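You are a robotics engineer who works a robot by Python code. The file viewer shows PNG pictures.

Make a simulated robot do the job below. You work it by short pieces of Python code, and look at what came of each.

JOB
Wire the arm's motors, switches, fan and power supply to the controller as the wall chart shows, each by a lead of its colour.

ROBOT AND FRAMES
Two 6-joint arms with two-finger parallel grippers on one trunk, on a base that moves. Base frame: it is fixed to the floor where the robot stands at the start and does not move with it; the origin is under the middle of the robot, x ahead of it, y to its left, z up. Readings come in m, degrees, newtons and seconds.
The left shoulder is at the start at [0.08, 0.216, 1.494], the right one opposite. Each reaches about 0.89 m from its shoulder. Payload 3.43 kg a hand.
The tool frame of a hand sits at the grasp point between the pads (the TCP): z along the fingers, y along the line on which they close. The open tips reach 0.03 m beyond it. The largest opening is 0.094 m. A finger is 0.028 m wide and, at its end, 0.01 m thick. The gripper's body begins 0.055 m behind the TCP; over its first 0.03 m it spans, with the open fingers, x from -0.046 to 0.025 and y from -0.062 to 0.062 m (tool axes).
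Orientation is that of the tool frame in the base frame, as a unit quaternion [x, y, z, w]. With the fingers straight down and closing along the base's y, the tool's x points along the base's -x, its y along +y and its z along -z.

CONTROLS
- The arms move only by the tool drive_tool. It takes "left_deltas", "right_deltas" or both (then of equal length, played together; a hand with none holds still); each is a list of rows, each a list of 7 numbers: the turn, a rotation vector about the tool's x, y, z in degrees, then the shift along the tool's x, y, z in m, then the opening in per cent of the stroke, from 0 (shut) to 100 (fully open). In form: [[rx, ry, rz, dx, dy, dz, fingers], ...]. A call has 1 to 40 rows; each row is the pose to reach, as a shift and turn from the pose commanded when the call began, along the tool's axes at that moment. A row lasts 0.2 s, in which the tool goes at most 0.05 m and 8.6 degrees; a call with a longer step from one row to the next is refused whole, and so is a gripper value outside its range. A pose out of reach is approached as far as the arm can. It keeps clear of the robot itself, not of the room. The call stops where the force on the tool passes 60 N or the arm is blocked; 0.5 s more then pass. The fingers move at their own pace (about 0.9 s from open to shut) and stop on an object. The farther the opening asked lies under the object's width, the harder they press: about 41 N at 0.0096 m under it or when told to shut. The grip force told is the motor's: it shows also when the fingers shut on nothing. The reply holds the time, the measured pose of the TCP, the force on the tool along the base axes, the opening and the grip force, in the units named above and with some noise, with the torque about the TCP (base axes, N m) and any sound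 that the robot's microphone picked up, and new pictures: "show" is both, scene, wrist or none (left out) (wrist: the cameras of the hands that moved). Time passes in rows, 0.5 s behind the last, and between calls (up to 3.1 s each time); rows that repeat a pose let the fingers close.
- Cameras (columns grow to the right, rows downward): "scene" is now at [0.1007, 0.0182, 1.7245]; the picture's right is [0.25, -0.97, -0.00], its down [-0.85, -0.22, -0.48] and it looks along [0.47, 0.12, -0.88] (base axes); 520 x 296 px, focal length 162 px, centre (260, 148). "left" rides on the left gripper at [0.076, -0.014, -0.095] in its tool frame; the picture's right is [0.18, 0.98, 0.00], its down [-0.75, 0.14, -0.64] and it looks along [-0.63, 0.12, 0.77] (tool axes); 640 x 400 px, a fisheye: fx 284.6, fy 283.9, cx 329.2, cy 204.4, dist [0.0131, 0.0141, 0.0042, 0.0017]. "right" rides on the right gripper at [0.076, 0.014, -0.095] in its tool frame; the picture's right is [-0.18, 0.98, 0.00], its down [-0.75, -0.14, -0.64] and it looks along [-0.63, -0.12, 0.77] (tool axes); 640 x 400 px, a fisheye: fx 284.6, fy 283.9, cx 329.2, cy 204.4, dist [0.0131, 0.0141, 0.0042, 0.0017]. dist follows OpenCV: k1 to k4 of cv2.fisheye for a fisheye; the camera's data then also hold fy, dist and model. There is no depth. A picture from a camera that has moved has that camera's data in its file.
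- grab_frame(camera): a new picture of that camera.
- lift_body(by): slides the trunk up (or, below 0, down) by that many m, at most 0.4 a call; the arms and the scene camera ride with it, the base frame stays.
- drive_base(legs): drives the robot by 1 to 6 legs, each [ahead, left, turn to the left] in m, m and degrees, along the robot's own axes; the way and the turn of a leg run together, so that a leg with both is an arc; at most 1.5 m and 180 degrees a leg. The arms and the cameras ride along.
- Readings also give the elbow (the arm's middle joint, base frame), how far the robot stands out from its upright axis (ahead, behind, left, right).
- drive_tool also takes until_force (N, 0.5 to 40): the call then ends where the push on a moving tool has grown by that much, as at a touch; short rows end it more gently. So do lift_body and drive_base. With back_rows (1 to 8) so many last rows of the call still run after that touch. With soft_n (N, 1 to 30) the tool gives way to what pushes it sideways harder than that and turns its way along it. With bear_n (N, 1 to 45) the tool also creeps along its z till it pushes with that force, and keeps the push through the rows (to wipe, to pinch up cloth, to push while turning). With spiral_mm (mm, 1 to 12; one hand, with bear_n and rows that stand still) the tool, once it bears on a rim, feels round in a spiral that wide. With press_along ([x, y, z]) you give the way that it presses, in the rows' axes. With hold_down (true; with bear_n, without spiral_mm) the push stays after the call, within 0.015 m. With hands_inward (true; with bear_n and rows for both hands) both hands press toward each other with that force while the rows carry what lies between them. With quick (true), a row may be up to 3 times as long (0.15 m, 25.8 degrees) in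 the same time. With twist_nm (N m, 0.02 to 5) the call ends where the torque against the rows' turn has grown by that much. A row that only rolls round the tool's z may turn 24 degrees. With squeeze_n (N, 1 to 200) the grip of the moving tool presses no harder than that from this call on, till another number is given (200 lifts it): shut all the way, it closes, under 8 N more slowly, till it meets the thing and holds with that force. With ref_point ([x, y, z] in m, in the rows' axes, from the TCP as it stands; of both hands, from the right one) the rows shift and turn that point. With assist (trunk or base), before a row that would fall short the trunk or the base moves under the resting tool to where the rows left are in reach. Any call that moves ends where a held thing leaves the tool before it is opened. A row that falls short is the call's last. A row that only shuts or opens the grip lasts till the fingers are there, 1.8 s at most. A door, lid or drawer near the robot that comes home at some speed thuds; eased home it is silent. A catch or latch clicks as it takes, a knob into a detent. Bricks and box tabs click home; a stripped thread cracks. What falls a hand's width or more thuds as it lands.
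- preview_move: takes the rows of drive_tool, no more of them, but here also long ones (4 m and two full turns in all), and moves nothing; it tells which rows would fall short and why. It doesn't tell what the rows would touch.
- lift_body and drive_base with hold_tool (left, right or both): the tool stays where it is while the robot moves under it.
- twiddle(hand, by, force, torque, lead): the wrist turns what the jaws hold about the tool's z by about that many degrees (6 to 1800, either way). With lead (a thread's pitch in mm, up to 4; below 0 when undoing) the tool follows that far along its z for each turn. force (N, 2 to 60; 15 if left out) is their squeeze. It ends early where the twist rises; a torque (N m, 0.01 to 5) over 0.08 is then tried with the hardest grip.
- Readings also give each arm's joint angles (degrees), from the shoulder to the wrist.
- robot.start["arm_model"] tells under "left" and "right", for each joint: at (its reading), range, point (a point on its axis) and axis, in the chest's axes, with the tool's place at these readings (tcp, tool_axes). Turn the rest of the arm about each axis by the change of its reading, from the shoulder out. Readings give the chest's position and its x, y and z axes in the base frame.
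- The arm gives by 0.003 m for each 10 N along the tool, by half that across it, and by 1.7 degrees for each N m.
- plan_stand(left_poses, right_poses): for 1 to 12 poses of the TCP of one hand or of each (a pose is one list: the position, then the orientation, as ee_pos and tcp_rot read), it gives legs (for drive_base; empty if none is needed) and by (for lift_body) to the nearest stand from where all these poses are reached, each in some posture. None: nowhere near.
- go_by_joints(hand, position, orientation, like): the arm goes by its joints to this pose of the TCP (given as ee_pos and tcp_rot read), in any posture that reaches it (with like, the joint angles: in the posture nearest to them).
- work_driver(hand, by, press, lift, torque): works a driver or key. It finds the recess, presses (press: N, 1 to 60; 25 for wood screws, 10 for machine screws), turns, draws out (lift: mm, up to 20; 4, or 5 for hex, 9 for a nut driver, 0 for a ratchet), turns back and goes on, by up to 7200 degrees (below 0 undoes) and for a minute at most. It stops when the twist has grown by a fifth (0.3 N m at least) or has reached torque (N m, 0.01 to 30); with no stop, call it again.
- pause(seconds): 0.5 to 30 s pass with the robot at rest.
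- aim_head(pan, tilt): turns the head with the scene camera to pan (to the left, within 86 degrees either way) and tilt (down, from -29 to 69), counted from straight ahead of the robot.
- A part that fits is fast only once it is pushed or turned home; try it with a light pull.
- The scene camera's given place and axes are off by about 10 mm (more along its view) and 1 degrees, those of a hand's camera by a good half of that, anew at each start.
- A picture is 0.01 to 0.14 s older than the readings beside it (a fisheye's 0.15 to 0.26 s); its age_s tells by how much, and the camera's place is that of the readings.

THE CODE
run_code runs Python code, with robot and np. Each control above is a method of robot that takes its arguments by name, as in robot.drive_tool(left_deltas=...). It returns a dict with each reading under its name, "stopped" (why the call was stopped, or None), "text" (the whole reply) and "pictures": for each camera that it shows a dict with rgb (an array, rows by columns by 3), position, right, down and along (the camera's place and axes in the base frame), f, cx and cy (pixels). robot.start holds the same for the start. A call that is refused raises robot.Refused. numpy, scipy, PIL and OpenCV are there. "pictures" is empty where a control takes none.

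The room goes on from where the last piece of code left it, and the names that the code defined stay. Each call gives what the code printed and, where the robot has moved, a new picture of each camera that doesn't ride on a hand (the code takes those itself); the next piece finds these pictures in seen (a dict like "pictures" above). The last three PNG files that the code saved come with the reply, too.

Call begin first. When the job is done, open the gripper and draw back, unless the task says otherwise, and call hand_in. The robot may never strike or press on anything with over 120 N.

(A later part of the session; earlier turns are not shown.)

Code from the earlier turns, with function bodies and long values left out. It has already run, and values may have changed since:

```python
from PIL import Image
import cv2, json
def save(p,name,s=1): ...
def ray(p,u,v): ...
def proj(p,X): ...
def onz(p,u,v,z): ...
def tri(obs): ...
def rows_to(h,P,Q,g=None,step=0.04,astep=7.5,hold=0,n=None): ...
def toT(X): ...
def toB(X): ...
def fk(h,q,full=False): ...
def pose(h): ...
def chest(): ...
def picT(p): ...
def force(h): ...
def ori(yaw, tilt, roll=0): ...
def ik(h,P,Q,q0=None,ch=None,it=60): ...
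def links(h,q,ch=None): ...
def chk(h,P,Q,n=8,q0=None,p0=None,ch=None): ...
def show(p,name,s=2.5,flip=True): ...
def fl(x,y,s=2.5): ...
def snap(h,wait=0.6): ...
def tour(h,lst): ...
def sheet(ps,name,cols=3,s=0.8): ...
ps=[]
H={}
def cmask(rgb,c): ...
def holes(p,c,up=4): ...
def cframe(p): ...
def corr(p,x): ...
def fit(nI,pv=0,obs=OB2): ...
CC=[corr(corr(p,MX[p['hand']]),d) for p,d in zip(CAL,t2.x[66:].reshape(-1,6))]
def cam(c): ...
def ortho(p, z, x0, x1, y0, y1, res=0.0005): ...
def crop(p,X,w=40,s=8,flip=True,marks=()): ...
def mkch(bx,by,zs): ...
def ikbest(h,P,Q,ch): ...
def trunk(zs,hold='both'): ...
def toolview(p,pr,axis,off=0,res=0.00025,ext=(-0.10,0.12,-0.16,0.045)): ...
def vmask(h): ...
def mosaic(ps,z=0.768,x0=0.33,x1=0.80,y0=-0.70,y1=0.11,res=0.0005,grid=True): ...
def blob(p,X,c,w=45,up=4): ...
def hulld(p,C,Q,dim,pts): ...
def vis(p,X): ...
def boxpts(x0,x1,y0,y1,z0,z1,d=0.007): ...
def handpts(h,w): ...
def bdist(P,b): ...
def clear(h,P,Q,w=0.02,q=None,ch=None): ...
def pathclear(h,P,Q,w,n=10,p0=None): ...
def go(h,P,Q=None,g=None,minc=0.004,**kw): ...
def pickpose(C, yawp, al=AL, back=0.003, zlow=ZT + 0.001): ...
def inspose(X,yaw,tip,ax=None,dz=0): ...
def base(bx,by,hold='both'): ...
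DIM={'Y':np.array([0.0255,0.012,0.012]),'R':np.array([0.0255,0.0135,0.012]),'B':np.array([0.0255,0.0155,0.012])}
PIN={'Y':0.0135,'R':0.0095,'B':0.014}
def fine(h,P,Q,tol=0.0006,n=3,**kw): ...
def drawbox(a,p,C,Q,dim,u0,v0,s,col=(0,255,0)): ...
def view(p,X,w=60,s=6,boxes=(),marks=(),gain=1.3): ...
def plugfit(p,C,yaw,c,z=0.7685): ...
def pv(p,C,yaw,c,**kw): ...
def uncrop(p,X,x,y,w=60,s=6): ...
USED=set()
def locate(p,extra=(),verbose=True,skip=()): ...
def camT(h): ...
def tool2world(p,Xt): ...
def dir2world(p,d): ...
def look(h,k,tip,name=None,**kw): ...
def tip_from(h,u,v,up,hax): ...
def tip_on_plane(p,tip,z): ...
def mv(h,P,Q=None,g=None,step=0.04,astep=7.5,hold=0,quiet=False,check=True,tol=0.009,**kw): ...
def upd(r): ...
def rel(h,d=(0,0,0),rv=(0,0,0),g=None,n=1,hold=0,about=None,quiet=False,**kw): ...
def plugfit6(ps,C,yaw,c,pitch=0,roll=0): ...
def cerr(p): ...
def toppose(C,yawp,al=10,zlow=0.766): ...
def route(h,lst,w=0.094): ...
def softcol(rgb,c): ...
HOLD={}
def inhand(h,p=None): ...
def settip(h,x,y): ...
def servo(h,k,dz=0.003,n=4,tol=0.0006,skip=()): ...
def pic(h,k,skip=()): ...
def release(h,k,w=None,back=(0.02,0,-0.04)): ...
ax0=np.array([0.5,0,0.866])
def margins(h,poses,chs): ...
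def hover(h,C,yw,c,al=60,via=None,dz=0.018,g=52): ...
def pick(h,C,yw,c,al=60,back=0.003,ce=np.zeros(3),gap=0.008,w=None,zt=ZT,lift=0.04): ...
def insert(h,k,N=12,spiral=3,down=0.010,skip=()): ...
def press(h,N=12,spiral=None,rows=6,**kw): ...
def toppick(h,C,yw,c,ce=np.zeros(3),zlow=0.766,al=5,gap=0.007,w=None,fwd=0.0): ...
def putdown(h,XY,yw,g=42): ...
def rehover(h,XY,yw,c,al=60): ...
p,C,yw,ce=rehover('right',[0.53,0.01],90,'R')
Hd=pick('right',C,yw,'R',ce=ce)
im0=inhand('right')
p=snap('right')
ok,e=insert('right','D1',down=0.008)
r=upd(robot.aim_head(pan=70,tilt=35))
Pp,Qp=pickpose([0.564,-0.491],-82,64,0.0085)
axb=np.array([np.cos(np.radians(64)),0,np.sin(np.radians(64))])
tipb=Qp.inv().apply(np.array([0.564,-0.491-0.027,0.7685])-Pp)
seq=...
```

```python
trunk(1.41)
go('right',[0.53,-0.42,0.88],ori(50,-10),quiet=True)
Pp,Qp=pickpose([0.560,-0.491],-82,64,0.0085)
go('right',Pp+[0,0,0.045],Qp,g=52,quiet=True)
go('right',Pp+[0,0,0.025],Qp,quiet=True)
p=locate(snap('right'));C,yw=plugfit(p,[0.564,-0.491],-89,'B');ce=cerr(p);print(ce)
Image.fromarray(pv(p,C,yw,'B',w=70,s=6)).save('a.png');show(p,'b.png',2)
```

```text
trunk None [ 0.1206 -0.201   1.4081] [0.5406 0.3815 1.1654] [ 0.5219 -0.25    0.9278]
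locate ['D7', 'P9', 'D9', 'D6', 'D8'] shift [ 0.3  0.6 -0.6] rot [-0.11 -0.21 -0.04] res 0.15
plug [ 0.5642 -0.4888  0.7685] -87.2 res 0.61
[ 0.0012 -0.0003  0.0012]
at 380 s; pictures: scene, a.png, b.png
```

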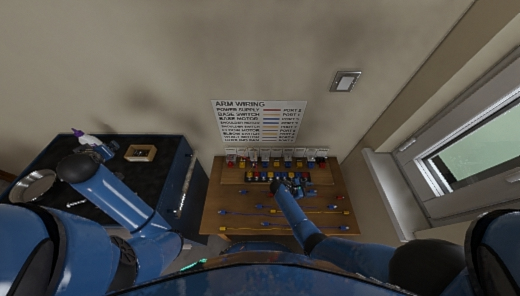

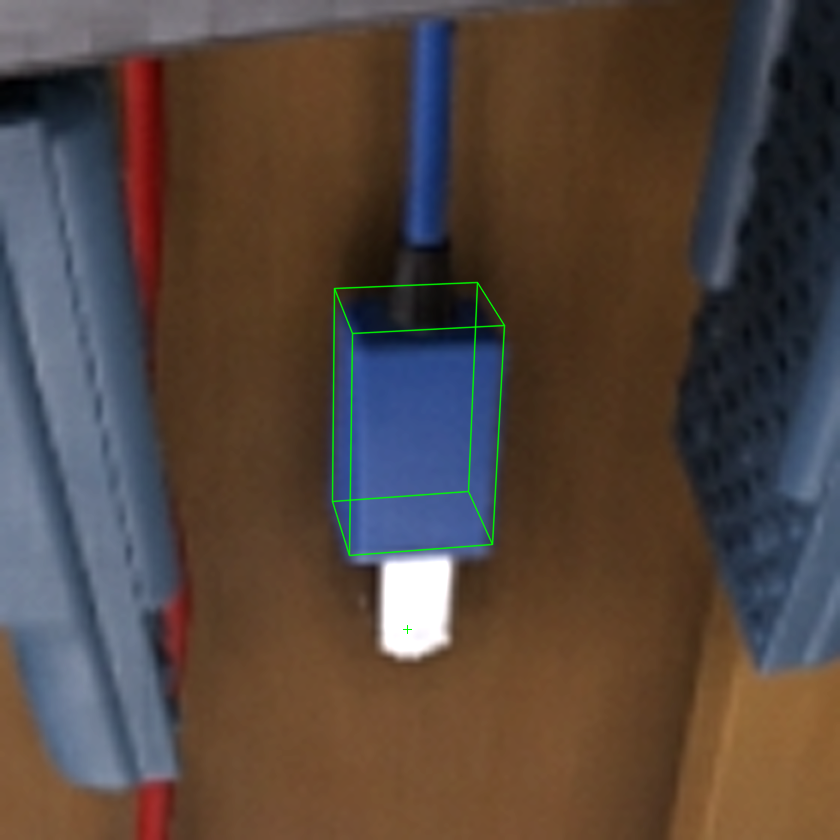

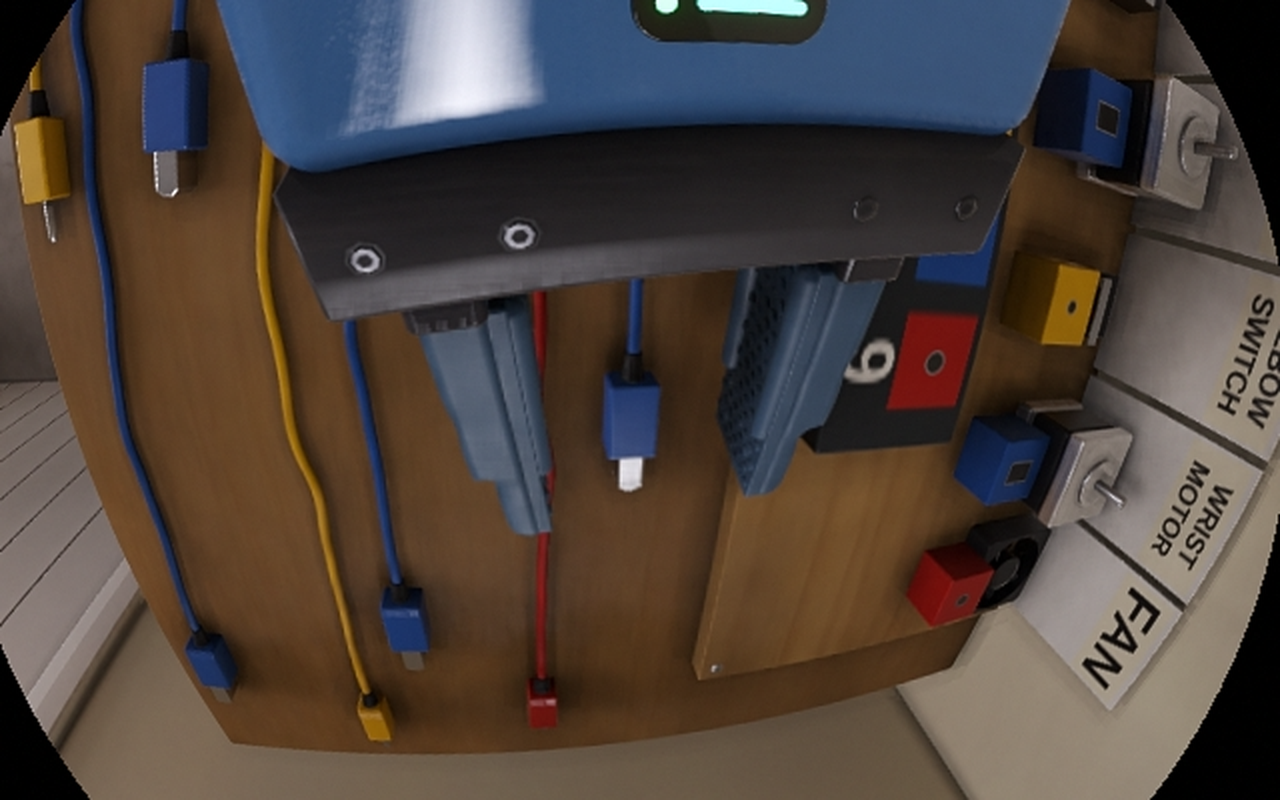

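```python
def patch(p,O,eu,ev,hu,hv,res=0.00005,gain=1.5):
    U,Vv=np.meshgrid(np.arange(-hu,hu,res),np.arange(hv,-hv,-res))
    P=np.array(O)+U.ravel()[:,None]*np.array(eu)+Vv.ravel()[:,None]*np.array(ev)
    uv=proj(p,P).astype(np.float32).reshape(*U.shape,2)
    im=np.clip(cv2.remap(p['rgb'],uv[...,0],uv[...,1],cv2.INTER_CUBIC)*gain,0,255).astype(np.uint8)
    for a in np.arange(-0.03,0.031,0.005):
        for b in np.arange(-0.03,0.031,0.005): cv2.circle(im,(int((a+hu)/res),int((hv-b)/res)),2,(0,255,0),-1)
    return im
i1=patch(CC[19],H['P5'],[0,-1,0],[1,0,0],0.0125,0.0125)
i2=patch(p,[0.5642,-0.506,0.774],[0,-1,0],[1,0,0],0.0125,0.0125)
go('right',[0.56,-0.46,0.87],ori(50,-10),g=100,quiet=True)
go('right',[0.545,-0.50,0.83],ori(0,35),quiet=True)
ps=locate(snap('right'))
i3=patch(ps,[0.5606,-0.503,0.7685],[0,-1,0],[0,0,1],0.0125,0.0125)
Image.fromarray(np.hstack([i1,i2,i3])).save('a.png')
Image.fromarray(np.hstack([view(ps,[0.564,-0.497,0.7685],50,8,gain=1.6),view(CC[15],[0.426,-0.40,0.7685],40,10,gain=1.6)])).save('b.png')
```

```text
Traceback (most recent call last):
  File "code59", line 12, in <module>
    go('right',[0.56,-0.46,0.87],ori(50,-10),g=100,quiet=True)
    ~~^^^^^^^^^^^^^^^^^^^^^^^^^^^^^^^^^^^^^^^^^^^^^^^^^^^^^^^^
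  File "code24", line 42, in go
    if c[0]<minc: raise RuntimeError(f'{h} too near {c}')
                  ^^^^^^^^^^^^^^^^^^^^^^^^^^^^^^^^^^^^^^^
RuntimeError: right too near (-0.0045, 'finger', 'ctrl')
at 380 s; pictures: none, as the robot has not moved
```

```python
go('right',[0.55,-0.46,0.87],ori(50,-10),quiet=True)
go('right',[0.54,-0.50,0.825],ori(0,35),g=100,quiet=True)
ps=locate(snap('right'))
i3=patch(ps,[0.5606,-0.503,0.7685],[0,-1,0],[0,0,1],0.0125,0.0125)
Image.fromarray(np.hstack([i1,i2,i3])).save('a.png')
Image.fromarray(np.hstack([view(ps,[0.564,-0.497,0.7685],50,8,gain=1.6),view(CC[15],[0.426,-0.40,0.7685],40,10,gain=1.6)])).save('b.png')
```

```text
locate ['P9', 'P5'] shift [ 0.4 -0.  -0.3] rot [ 0.01 -0.04 -0.06] res 0.03
at 385 s; pictures: scene, a.png, b.png
```

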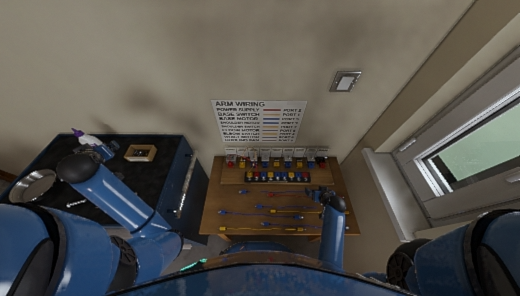

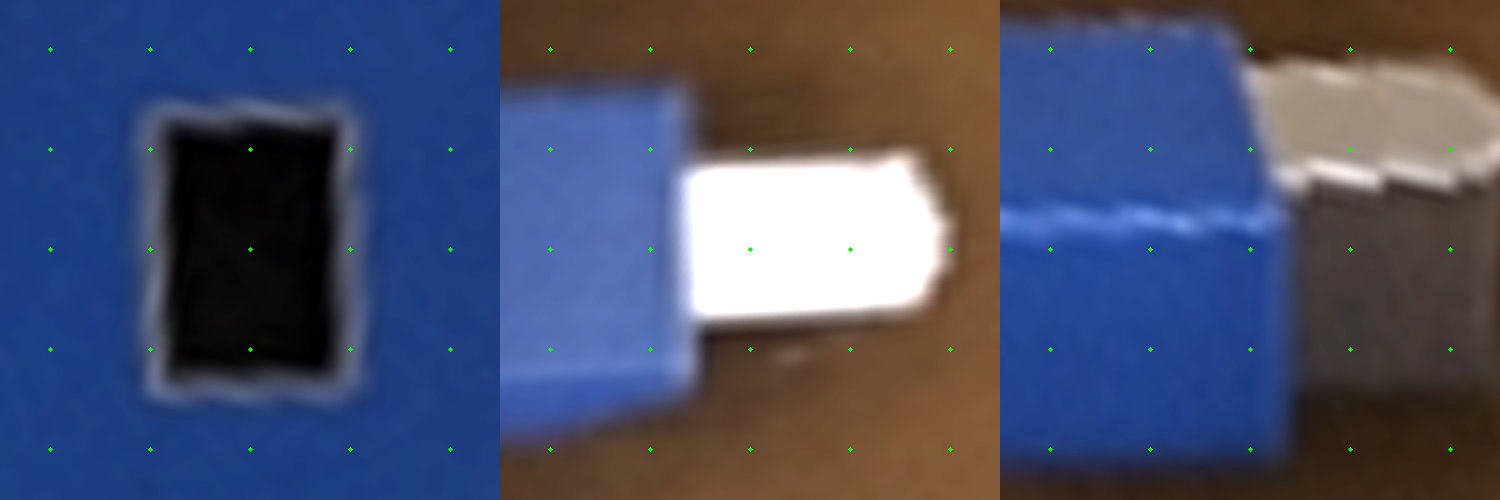

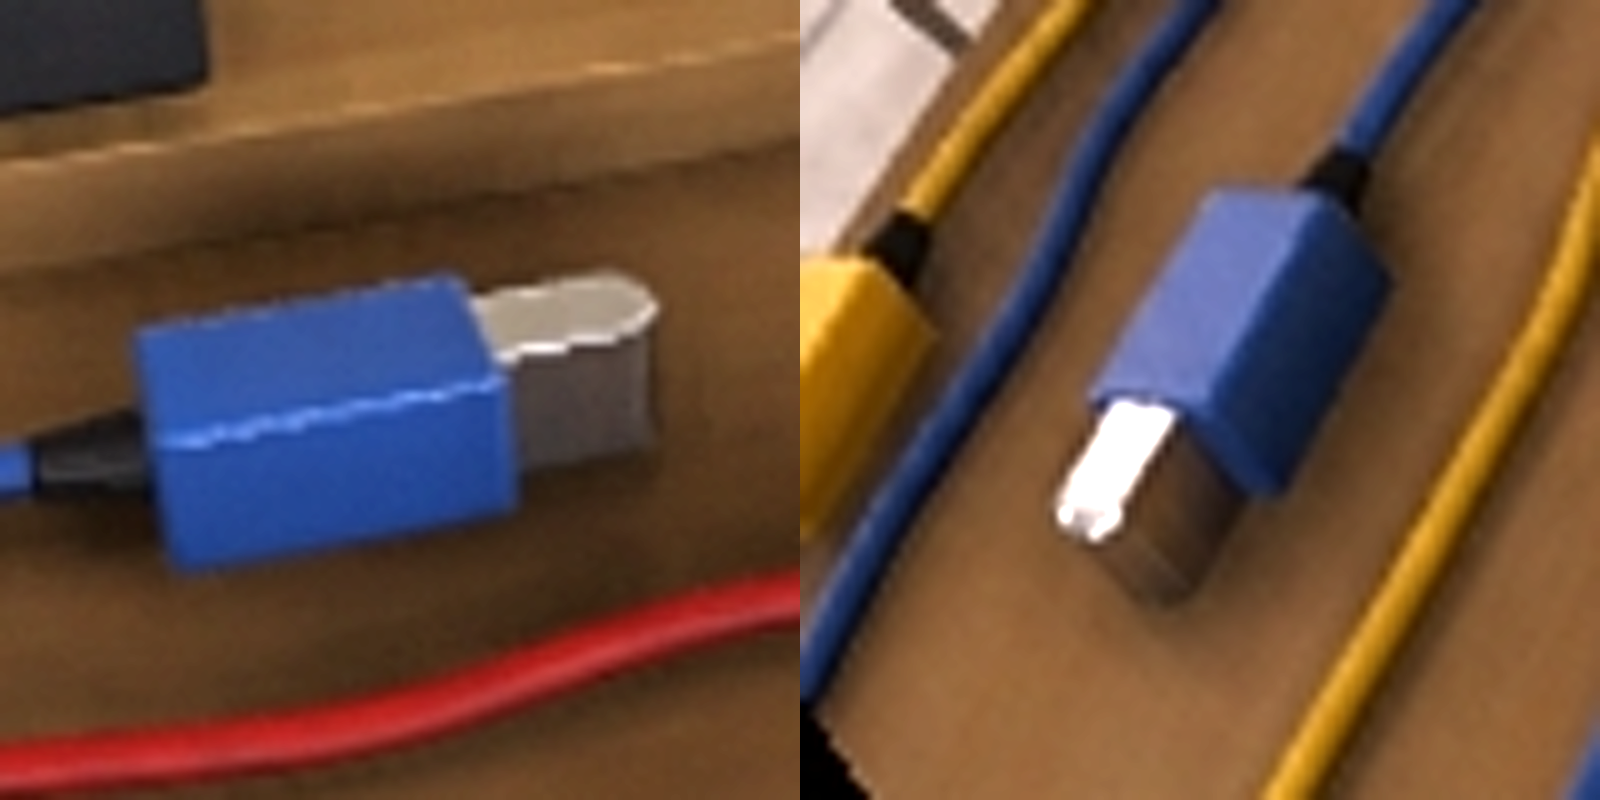

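```python
DIM['B']=np.array([0.0255,0.015,0.013]);PIN['B']=0.0135
tipb=np.array([0.0075,0,0.056]);axb=ax0
go('right',[0.55,-0.40,0.88],ori(0,30),g=10,quiet=True)
trunk(1.38)
go('right',*inspose([0.62,-0.29,0.83],0,tipb,axb),quiet=True)
go('right',*inspose([0.716,-0.29,0.825],0,tipb,axb),quiet=True)
p0=snap('right')
go('right',*inspose([0.716,-0.22,0.815],0,tipb,axb),step=0.01,until_force=5)
p1=snap('right')
go('right',*inspose([0.716,-0.158,0.81],0,tipb,axb),step=0.01,until_force=5)
p2=snap('right')
go('right',*inspose([0.716,-0.158,0.79],0,tipb,axb),step=0.005,until_force=5)
p3=snap('right');print(force('right'))
sheet([p0,p1,p2,p3],'a.png',2,1.25)
S=cam('scene');Image.fromarray(S['rgb'][110:250,190:380]).resize((950,700),Image.LANCZOS).save('b.png')
```

```text
trunk None [ 0.1205 -0.2008  1.3814] [0.5404 0.3812 1.1675] [ 0.5518 -0.3987  0.8786]
right at [ 0.6944 -0.2201  0.867 ] err 0.0003 0.52 F [-0.3 -0.  -0.4] w 0.0101 
right at [ 0.6938 -0.1557  0.8626] err 0.0025 0.49 F [ 0.1 -1.   0.8] w 0.0101 
right at [ 0.6937 -0.1593  0.8428] err 0.0016 0.54 F [-0.5  0.3  0.9] w 0.0101 
[-0.5855  1.0135  0.8   ]
at 399 s; pictures: scene, a.png, b.png
```

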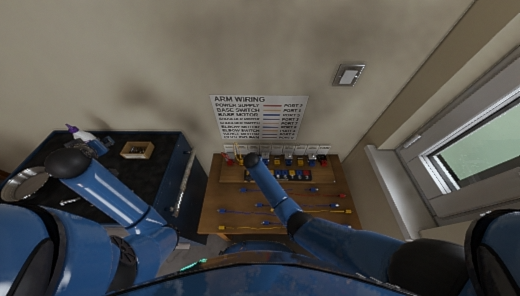

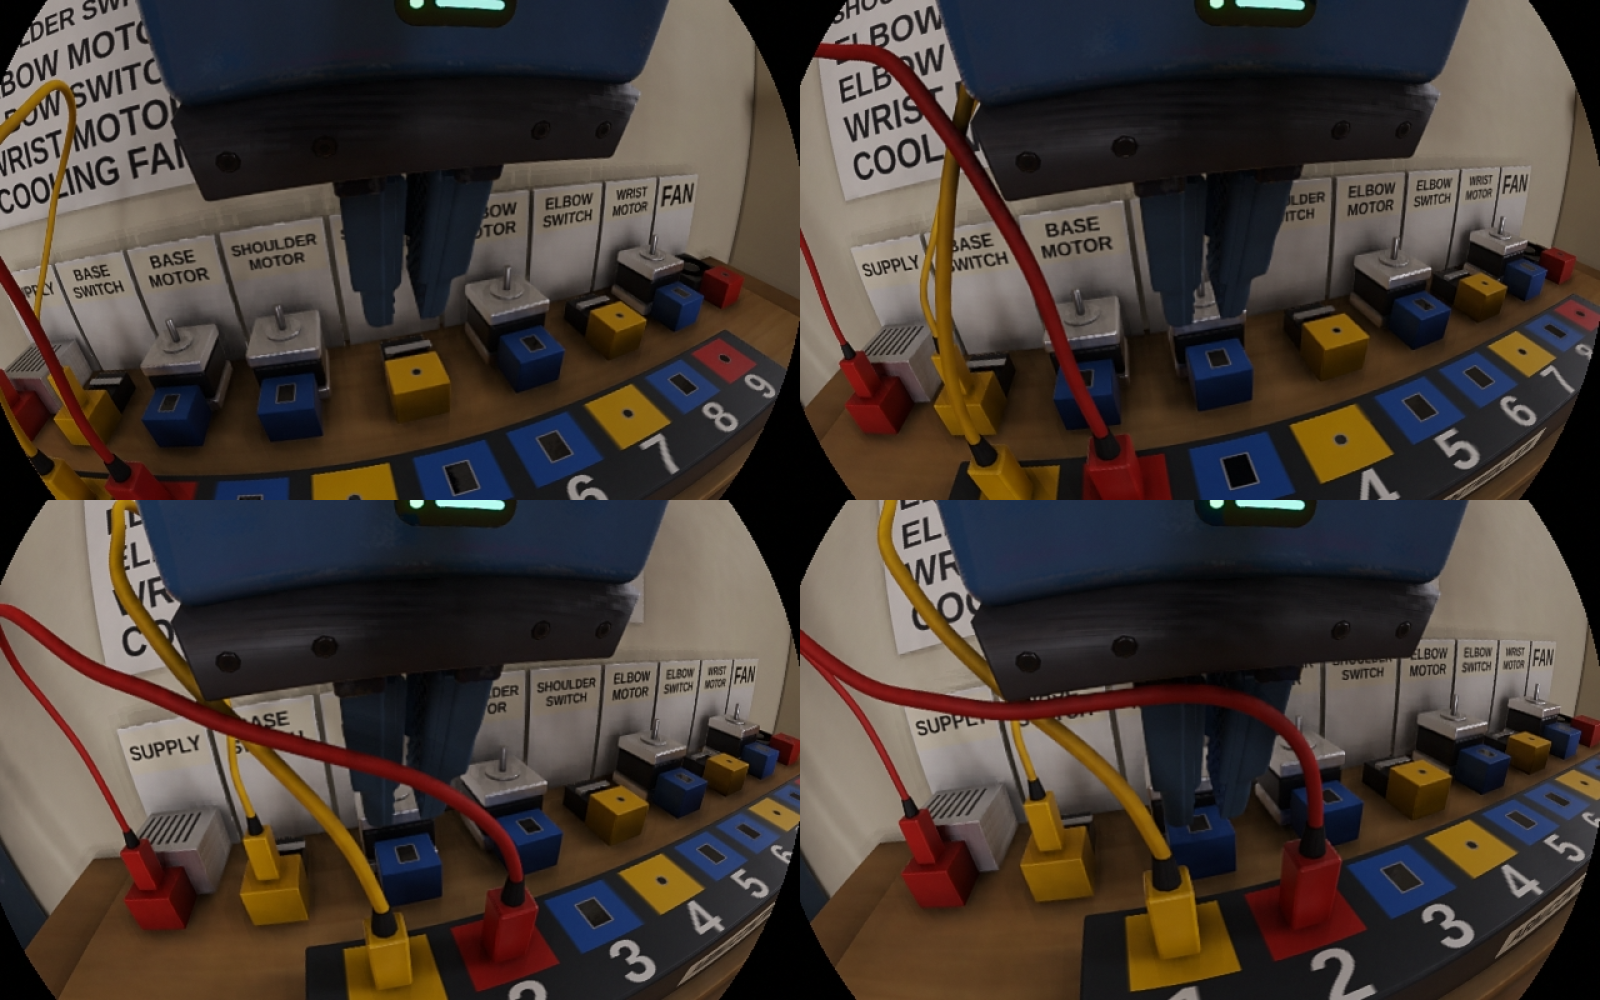

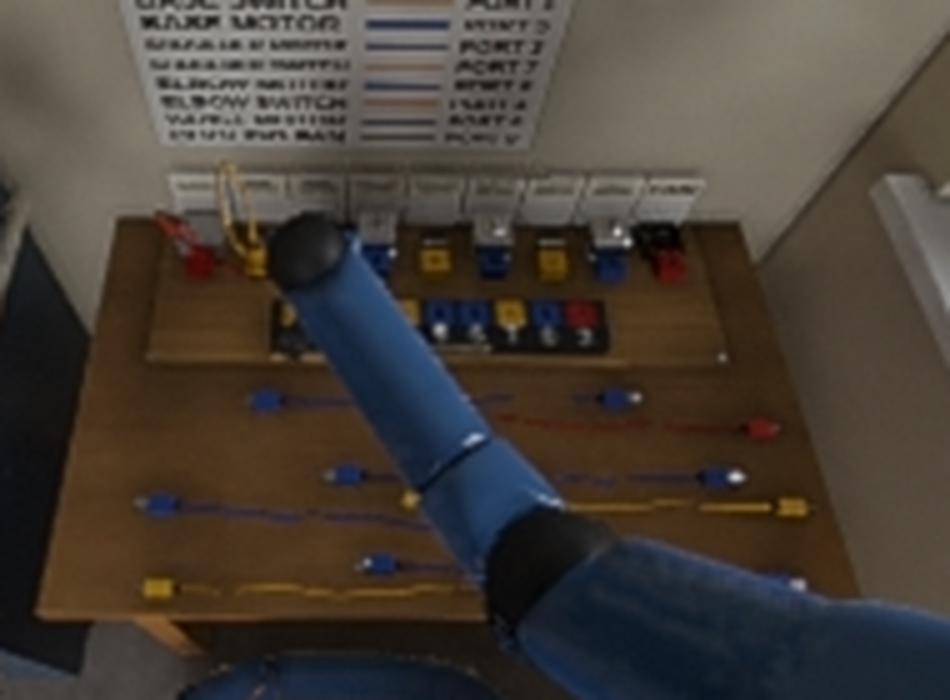

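```python
go('right',*inspose([0.716,-0.158,0.81],0,tipb,axb),step=0.01,quiet=True)
go('right',*inspose([0.716,-0.29,0.82],0,tipb,axb),step=0.02,quiet=True)
p0=snap('right')
go('right',*inspose([0.58,-0.29,0.83],0,tipb,axb),quiet=True)
print(clear('right',*pickpose([0.554,-0.109],91,60,0.005)))
p,C,yw,ce=hover('right',[0.554,-0.109],91,'B',via=[([0.53,-0.20,0.88],ori(-45,-10))],g=55)
sheet([p0,p],'b.png',2,1.25)
```

```text
[(0.001, 'finger', 'table'), (0.0054, 'body', 'ctrl'), (0.037, 'wrist', 'ctrl'), (0.0919, 'cam', 'ctrl')]
locate ['D3'] shift [ 0.1 -1.1 -0.1] rot [-0.05  0.02  0.06] res 0.02
plug [ 0.556  -0.1098  0.7685] 94.5 res 0.94
ce [ 0.0014 -0.0011 -0.0004]
at 410 s; pictures: scene, a.png, b.png
```

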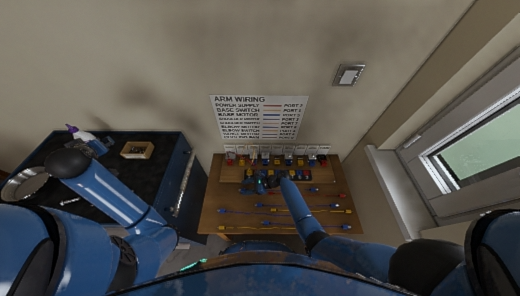

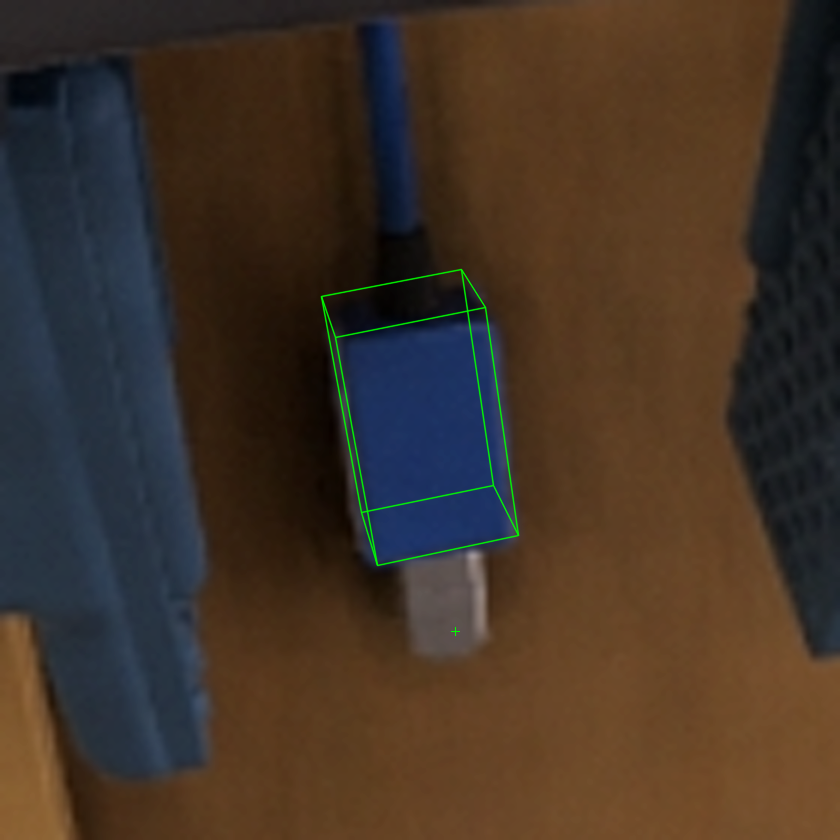

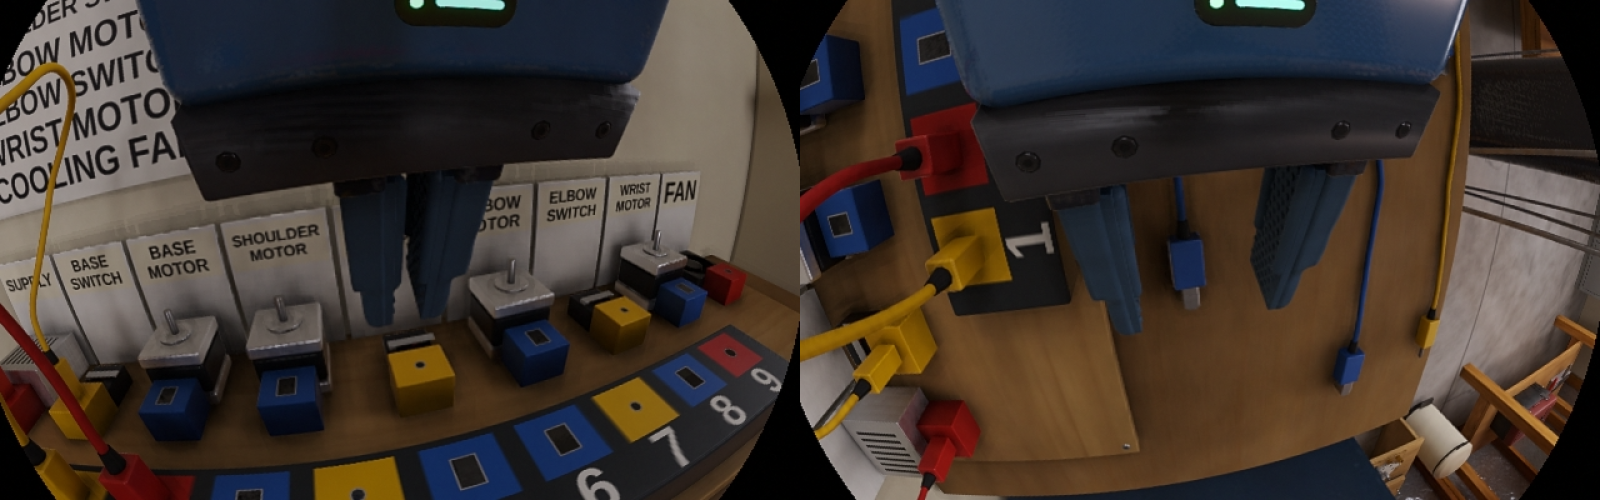

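```python
DIM['B']=np.array([0.0255,0.0158,0.013])
Hd=pick('right',np.array([0.5552,-0.1095,0.7685]),88,'B',back=0.005,ce=ce);Hd['hax']+=0.0004;Hd['tip']+=Hd['up']*0.0004
im0=inhand('right')
go('right',*inspose([0.57,-0.25,0.84],-10,Hd['tip'],Hd['ax']),astep=6,quiet=True)
go('right',*inspose([0.716,-0.28,0.825],0.6,Hd['tip'],Hd['ax']),step=0.025)
p=snap('right');show(p,'b.png',2)
Image.fromarray(np.hstack([im0,inhand('right',p)])).save('a.png')
```

```text
right at [ 0.5519 -0.1322  0.7879] err 0.0034 0.21 F [-0.   0.1  1.4] w 0.0234 stopped in row 8 (right hand): the force on the tool changed by as muc
corner z 0.7607
right moved [-0.1 -0.   0.1] F [-0.5 -0.5  1. ] w 0.0148 
right at [ 0.6946 -0.2799  0.8731] err 0.0022 0.33 F [ 0.3  0.1 -0.8] w 0.0146
at 425 s; pictures: scene, b.png, a.png
```

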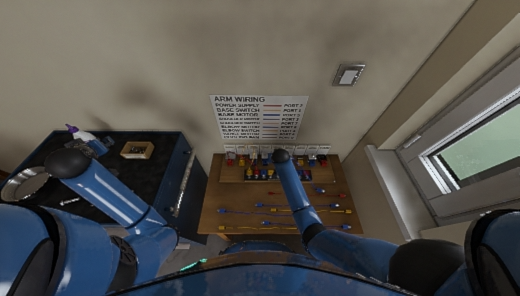

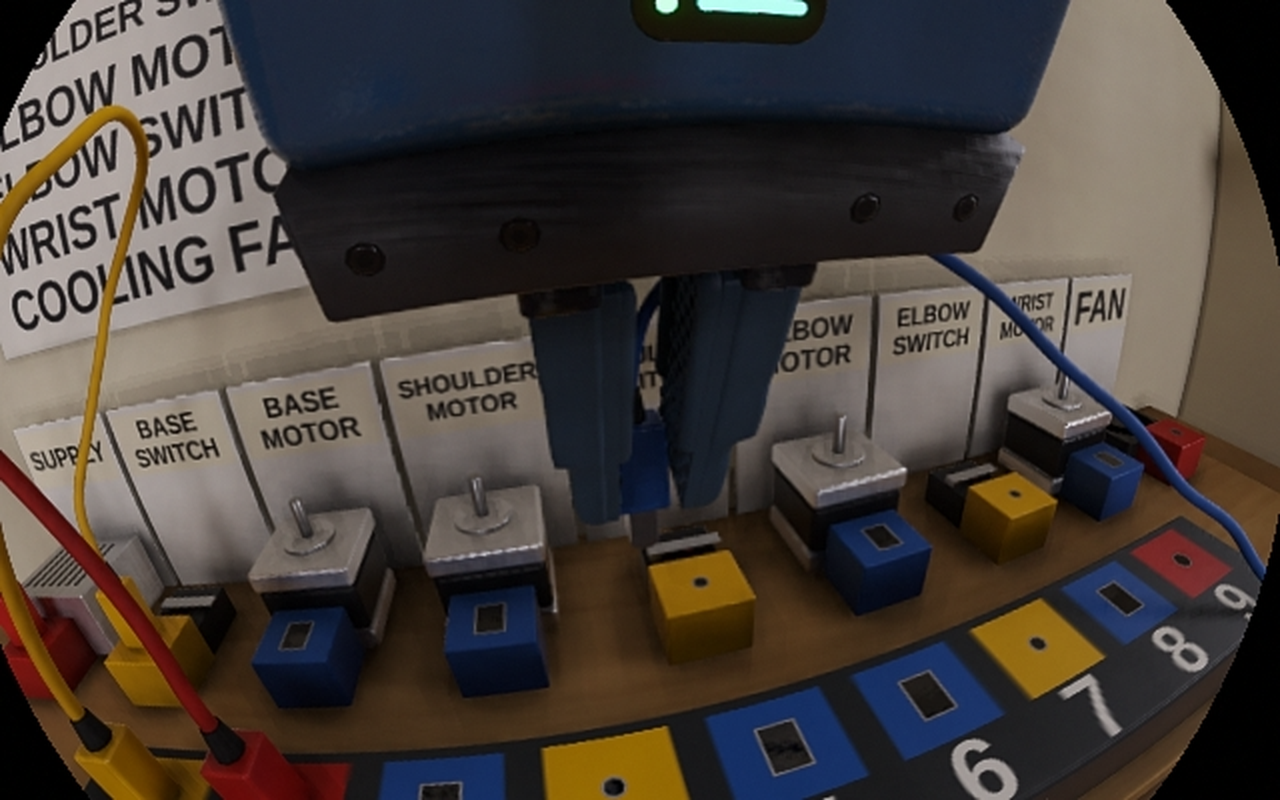

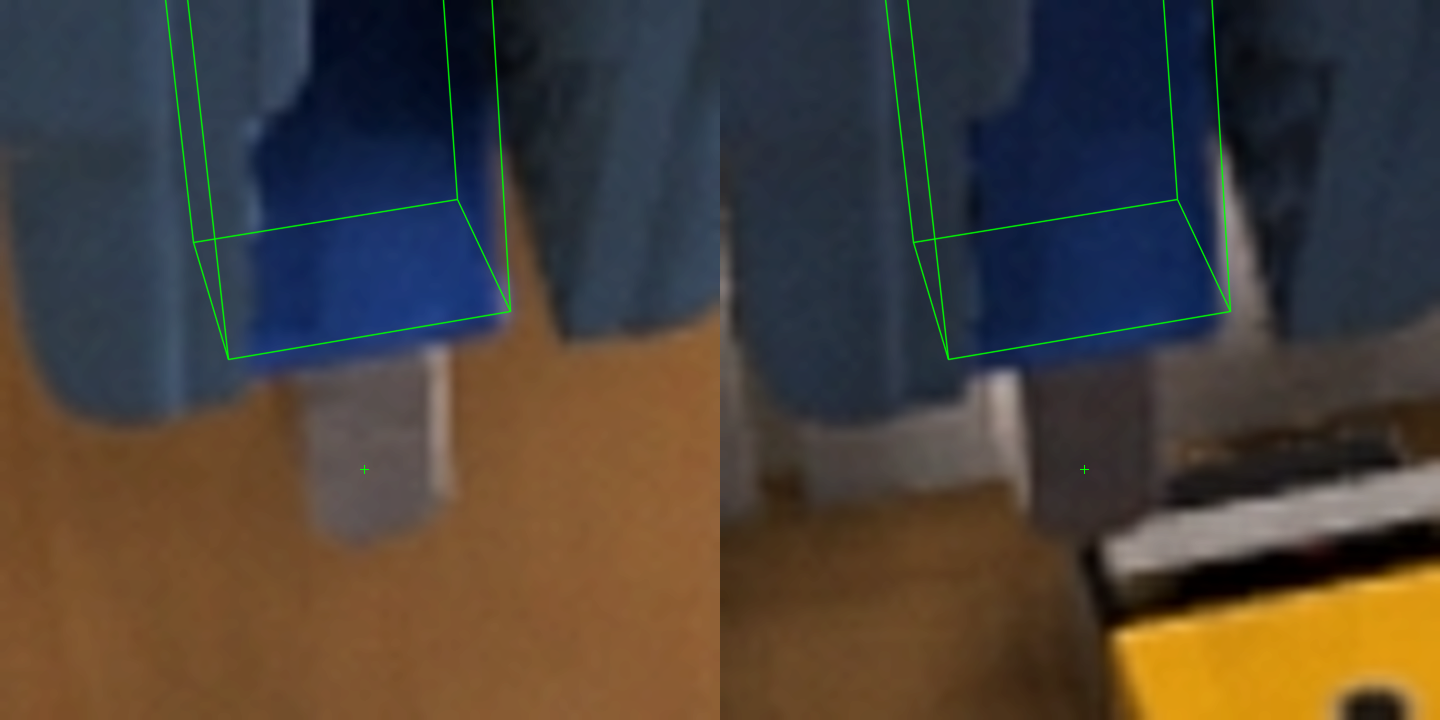

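```python
DIM['B']=np.array([0.0255,0.016,0.013])
def settip(h,x,y):
    Hd=HOLD[h];u,v=uncrop(Hd['q'],Hd['ctr'],x,y,36,10);o=0.0056 if Hd['c']=='B' else 0
    Hd['tip']=tip_from(h,u,v,Hd['up'],Hd['hax']+o)-Hd['up']*o;print('tip',Hd['tip'])
settip('right',380,543)
go('right',*inspose(H['D3'],0.6,Hd['tip'],Hd['ax'],dz=0.018),step=0.01,until_force=5)
p=snap('right');show(p,'b.png',2)
p,e=servo('right','D3');im0,e=pic('right','D3');Image.fromarray(im0).save('a.png')
```

```text
tip [0.0079 0.0003 0.055 ]
right at [ 0.6978 -0.1585  0.8655] err 0.0011 0.33 F [-0.4 -1.   0.3] w 0.0146 
locate ['P4', 'D5', 'P3', 'D3', 'P5', 'P6', 'D6'] shift [-0.5 -2.2  0.8] rot [0.03 0.08 0.03] res 0.23
  tip-hole [-0.5 -0.9 19.2]
  tip-hole [ 0.8 -0.7  6.6]
  tip-hole [ 1.2 -0.1  2.7]
  tip-hole [-0.4 -0.3  2.2]
tip-hole [-0.8  0.4  3.1]
at 436 s; pictures: scene, b.png, a.png
```

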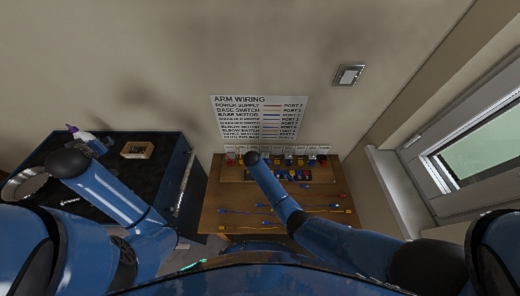

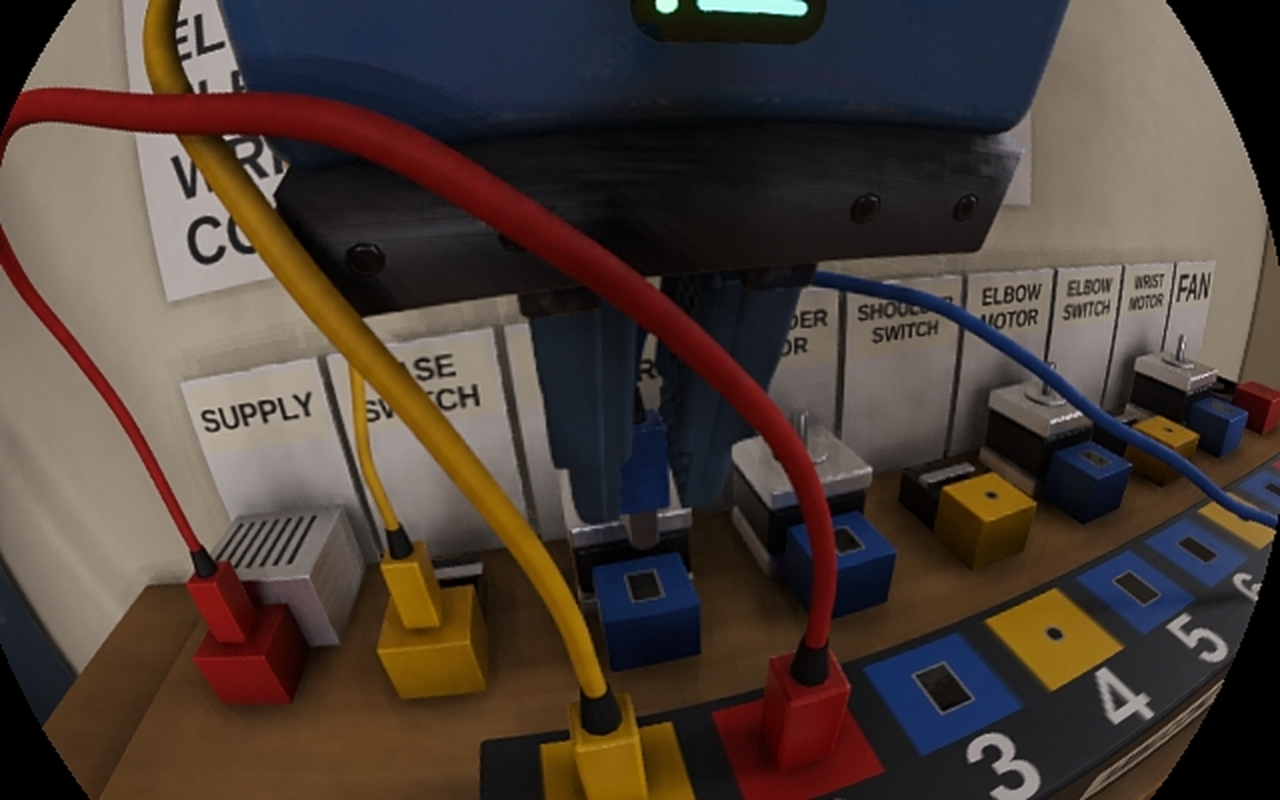

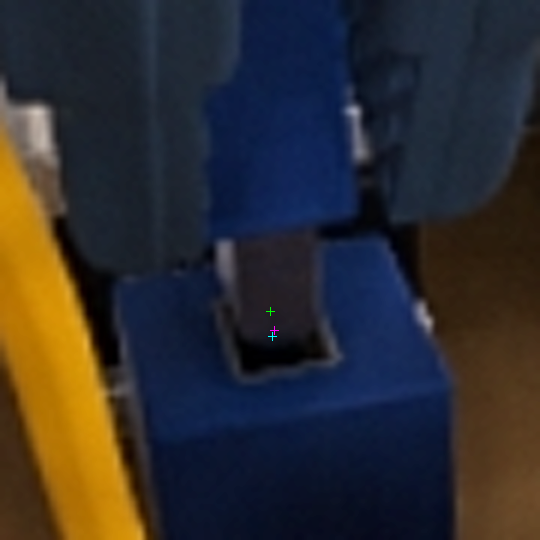

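```python
rel('right',[0.0005,-0.0002,0],quiet=True)
r=rel('right',[0,0,-0.010],n=7,until_force=5)
im1,e=pic('right','D3');Image.fromarray(np.hstack([im0,im1])).save('a.png')
```

```text
right moved [ 0.5  0.8 -9.6] F [-0.1 -1.8  2.5] w 0.0146 
tip-hole [-0.5  0.1 -5.7]
at 438 s; pictures: scene, a.png
```

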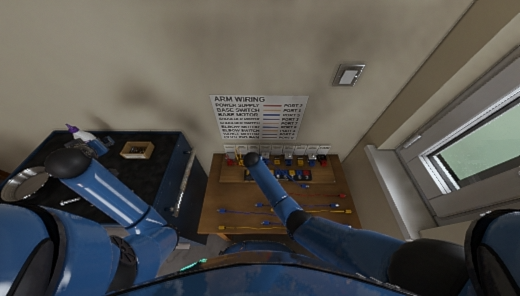

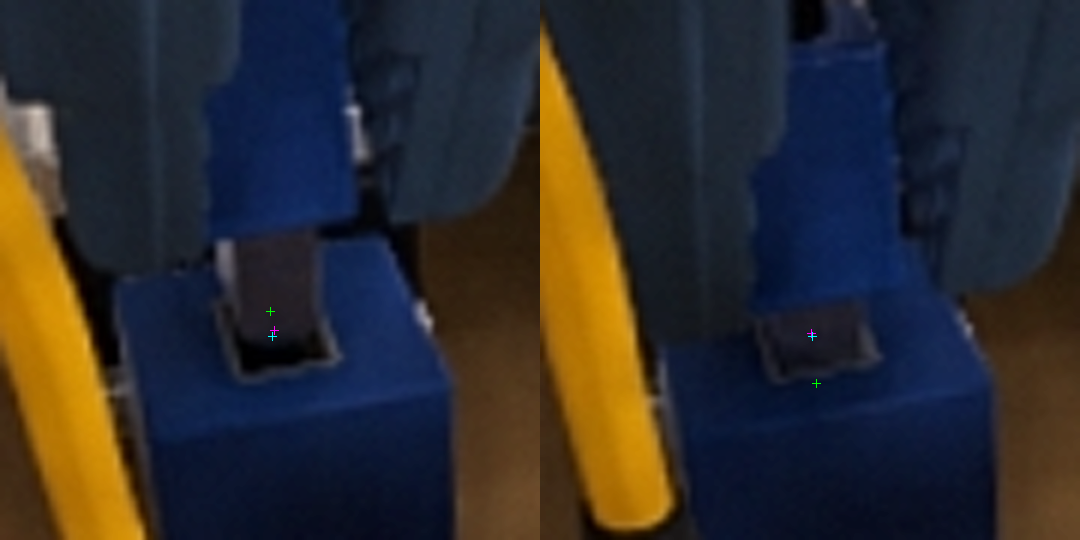

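```python
r=press('right',14,spiral=2)
im2,e=pic('right','D3');Image.fromarray(np.hstack([im1,im2])).save('a.png')
```

```text
>> heard: snap
press moved [-0.5 -0.3 -7. ] F [-1.5 -0.6  3.3] w 0.0146 stopped in row 6 (right hand): it sank and bears again, or is held from two sides; the com
tip-hole [ -0.3   0.5 -12.4]
at 442 s; pictures: scene, a.png
```

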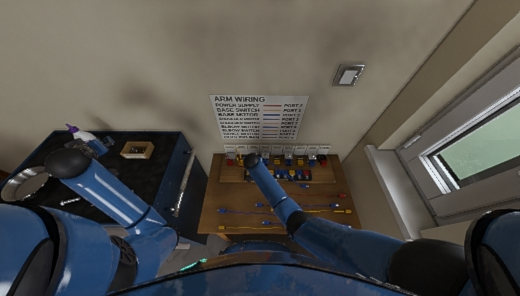

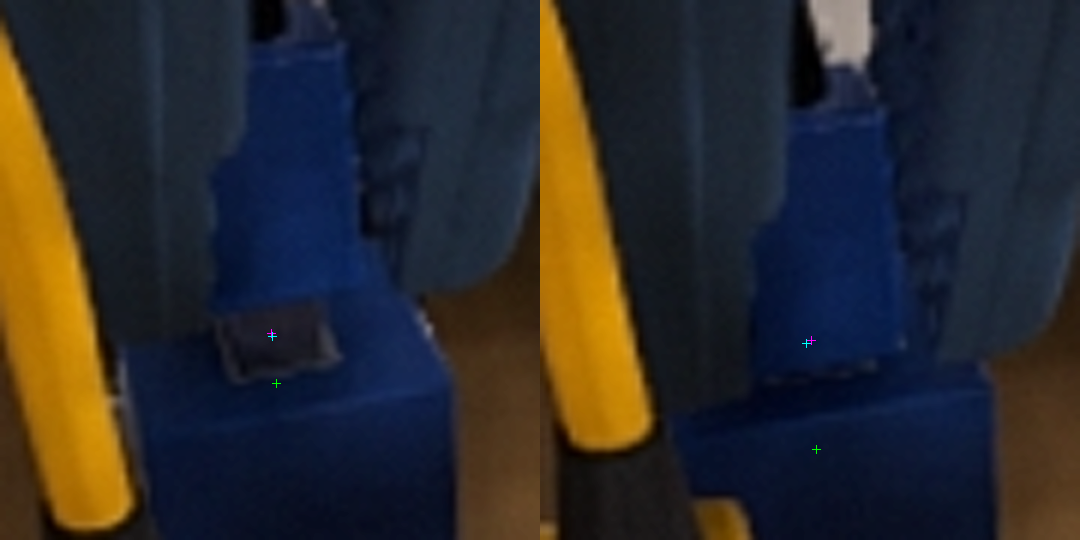

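```python
rel('right',[0,0,0.001],hold=3);rel('right',[0,0,0.0007],hold=3)
im,e=pic('right','D3')
rel('right',[0,0,-0.006],n=4,until_force=12)
im,e=pic('right','D3')
rel('right',g=26,hold=3);USED.add('D3')
rel('right',[-0.02,0,0.03],n=4,until_force=5)
p0=snap('right')
rel('right',[-0.015,-0.015,0.045],n=4,until_force=5)
rel('right',[-0.03,-0.11,0.0],n=6,until_force=5)
p1=snap('right')
go('right',[0.55,-0.33,0.92],ori(0,10),g=100)
pA=locate(snap('right'));show(pA,'b.png',2);sheet([p0,p1],'a.png',2,1.25)
```

```text
right moved [0.1 0.1 0.1] F [-2.  -0.5 -0.4] w 0.0146 
right moved [ 0.1 -0.1  0. ] F [-2.4  0.6 -1.8] w 0.0146 
tip-hole [ -0.1   0.3 -12.4]
right moved [-0.4  0.1 -0.2] F [-2.7 -1.4  8.8] w 0.0146 
tip-hole [  0.1   0.2 -12.5]
right moved [ 0.5  0.1 -0.1] F [-0.6 -0.2  1. ] w 0.0245 
right moved [-20.8  -0.3  23.9] F [ 0.3 -0.3  0.1] w 0.0245 
right moved [-13.8 -15.5  45.1] F [-0.4  0.3  0.9] w 0.0245 
right moved [ -30.3 -110.3    0.3] F [-0.4 -0.   0.4] w 0.0245 
right at [ 0.5512 -0.329   0.9179] err 0.0026 0.5 F [-0.6 -0.9  0.1] w 0.0934 
locate ['P7', 'P5', 'P6', 'P8'] shift [-0.3 -0.9  0.3] rot [ 0.01 -0.07  0.15] res 2.45
at 460 s; pictures: scene, b.png, a.png
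```

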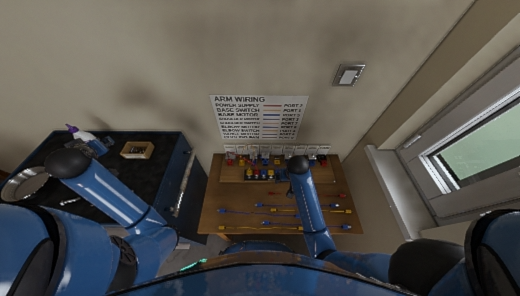

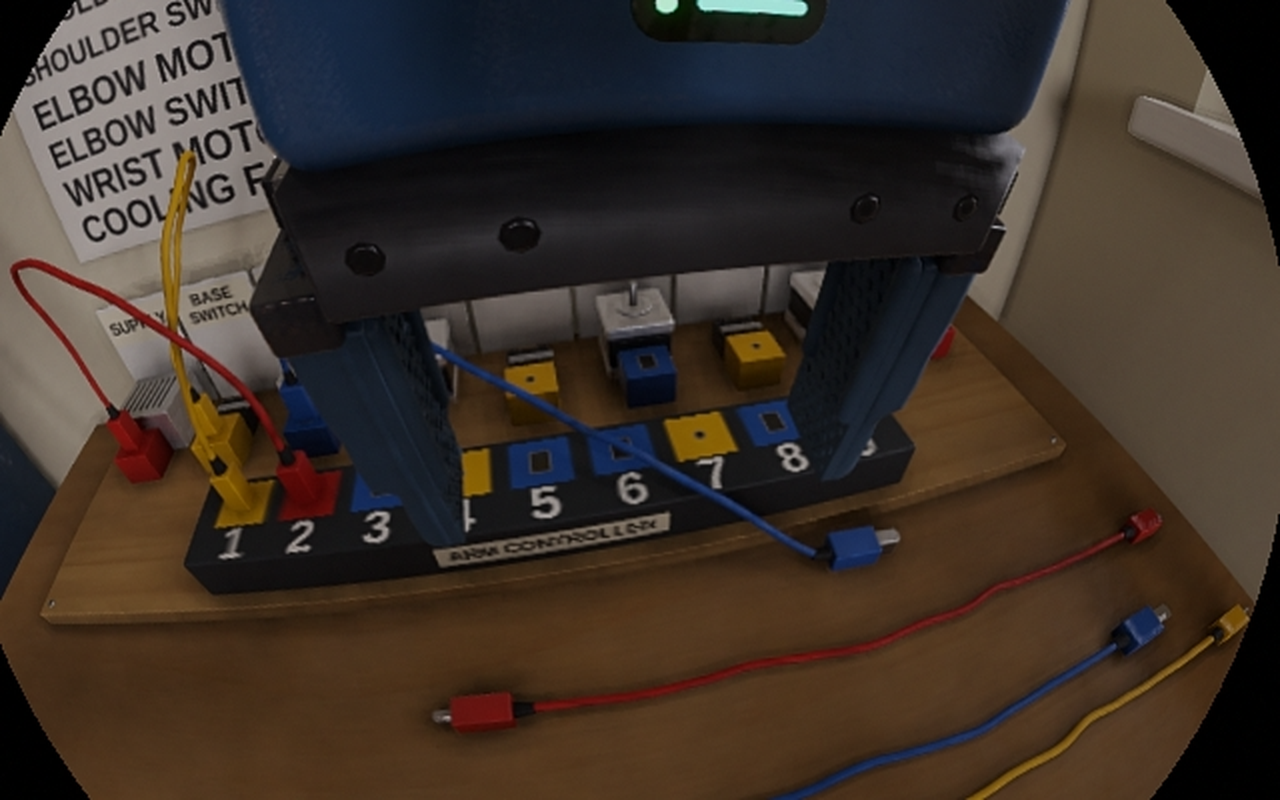

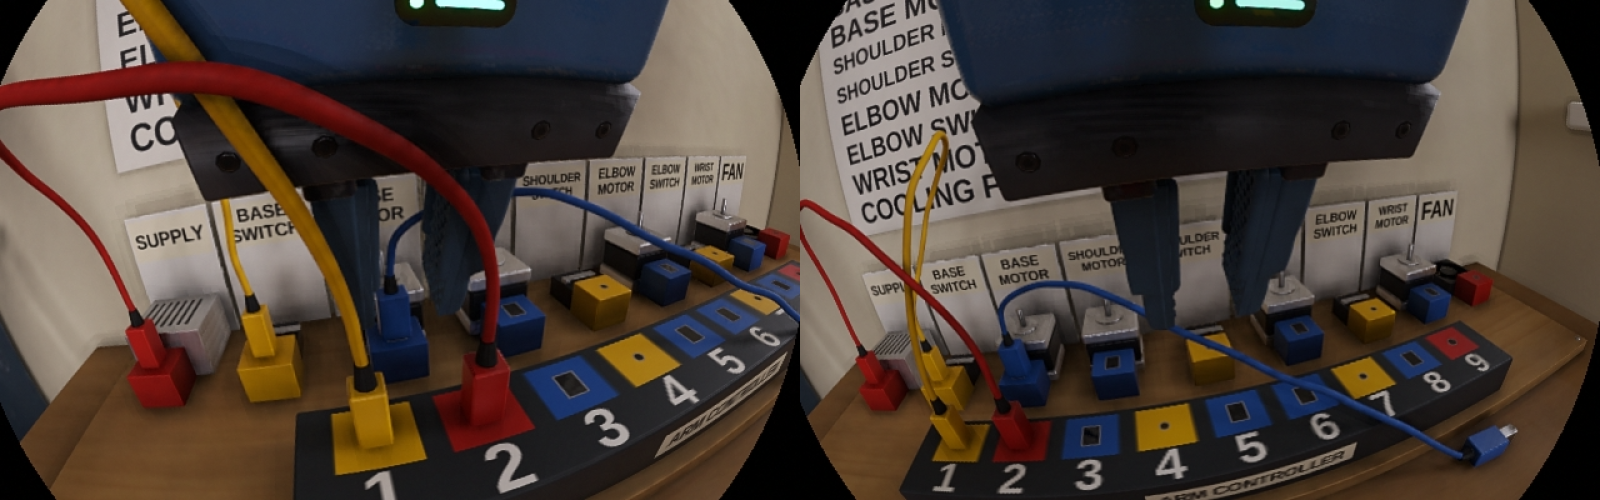

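```python
def toplook(h,X,yw,c,name='a.png'):
    X=np.r_[X[:2],0.7685];Pp,Qp=toppose(X,yw,15,0.766)
    go(h,Pp+[0,0,0.05],Qp,g=55,quiet=True)
    p=locate(snap(h));C,yw=plugfit(p,X,yw,c)
    Image.fromarray(pv(p,C,yw,c,w=90,s=4)).save(name)
    return p,C,yw,cerr(p)
X=onz(pA,*fl(853,548,2),0.7685);C,yw=plugfit(pA,X,-100,'B')
p,C,yw,ce=toplook('right',C,yw,'B');print(ce,clear('right',*toppose(C,yw,5,0.766),0.023))
```

```text
plug [ 0.5852 -0.442   0.7685] -96.9 res 0.81
locate ['D7', 'P9', 'D9', 'D8'] shift [-1.  -0.2  1.2] rot [ 0.15 -0.03 -0.11] res 0.14
plug [ 0.5849 -0.4421  0.7685] -92.9 res 0.85
[ 0.0013 -0.0008 -0.0003] [(-0.0076, 'finger', 'board'), (0.0441, 'body', 'ctrl'), (0.0926, 'cam', 'ctrl'), (0.1061, 'wrist', 'ctrl')]
at 463 s; pictures: scene, a.png
```

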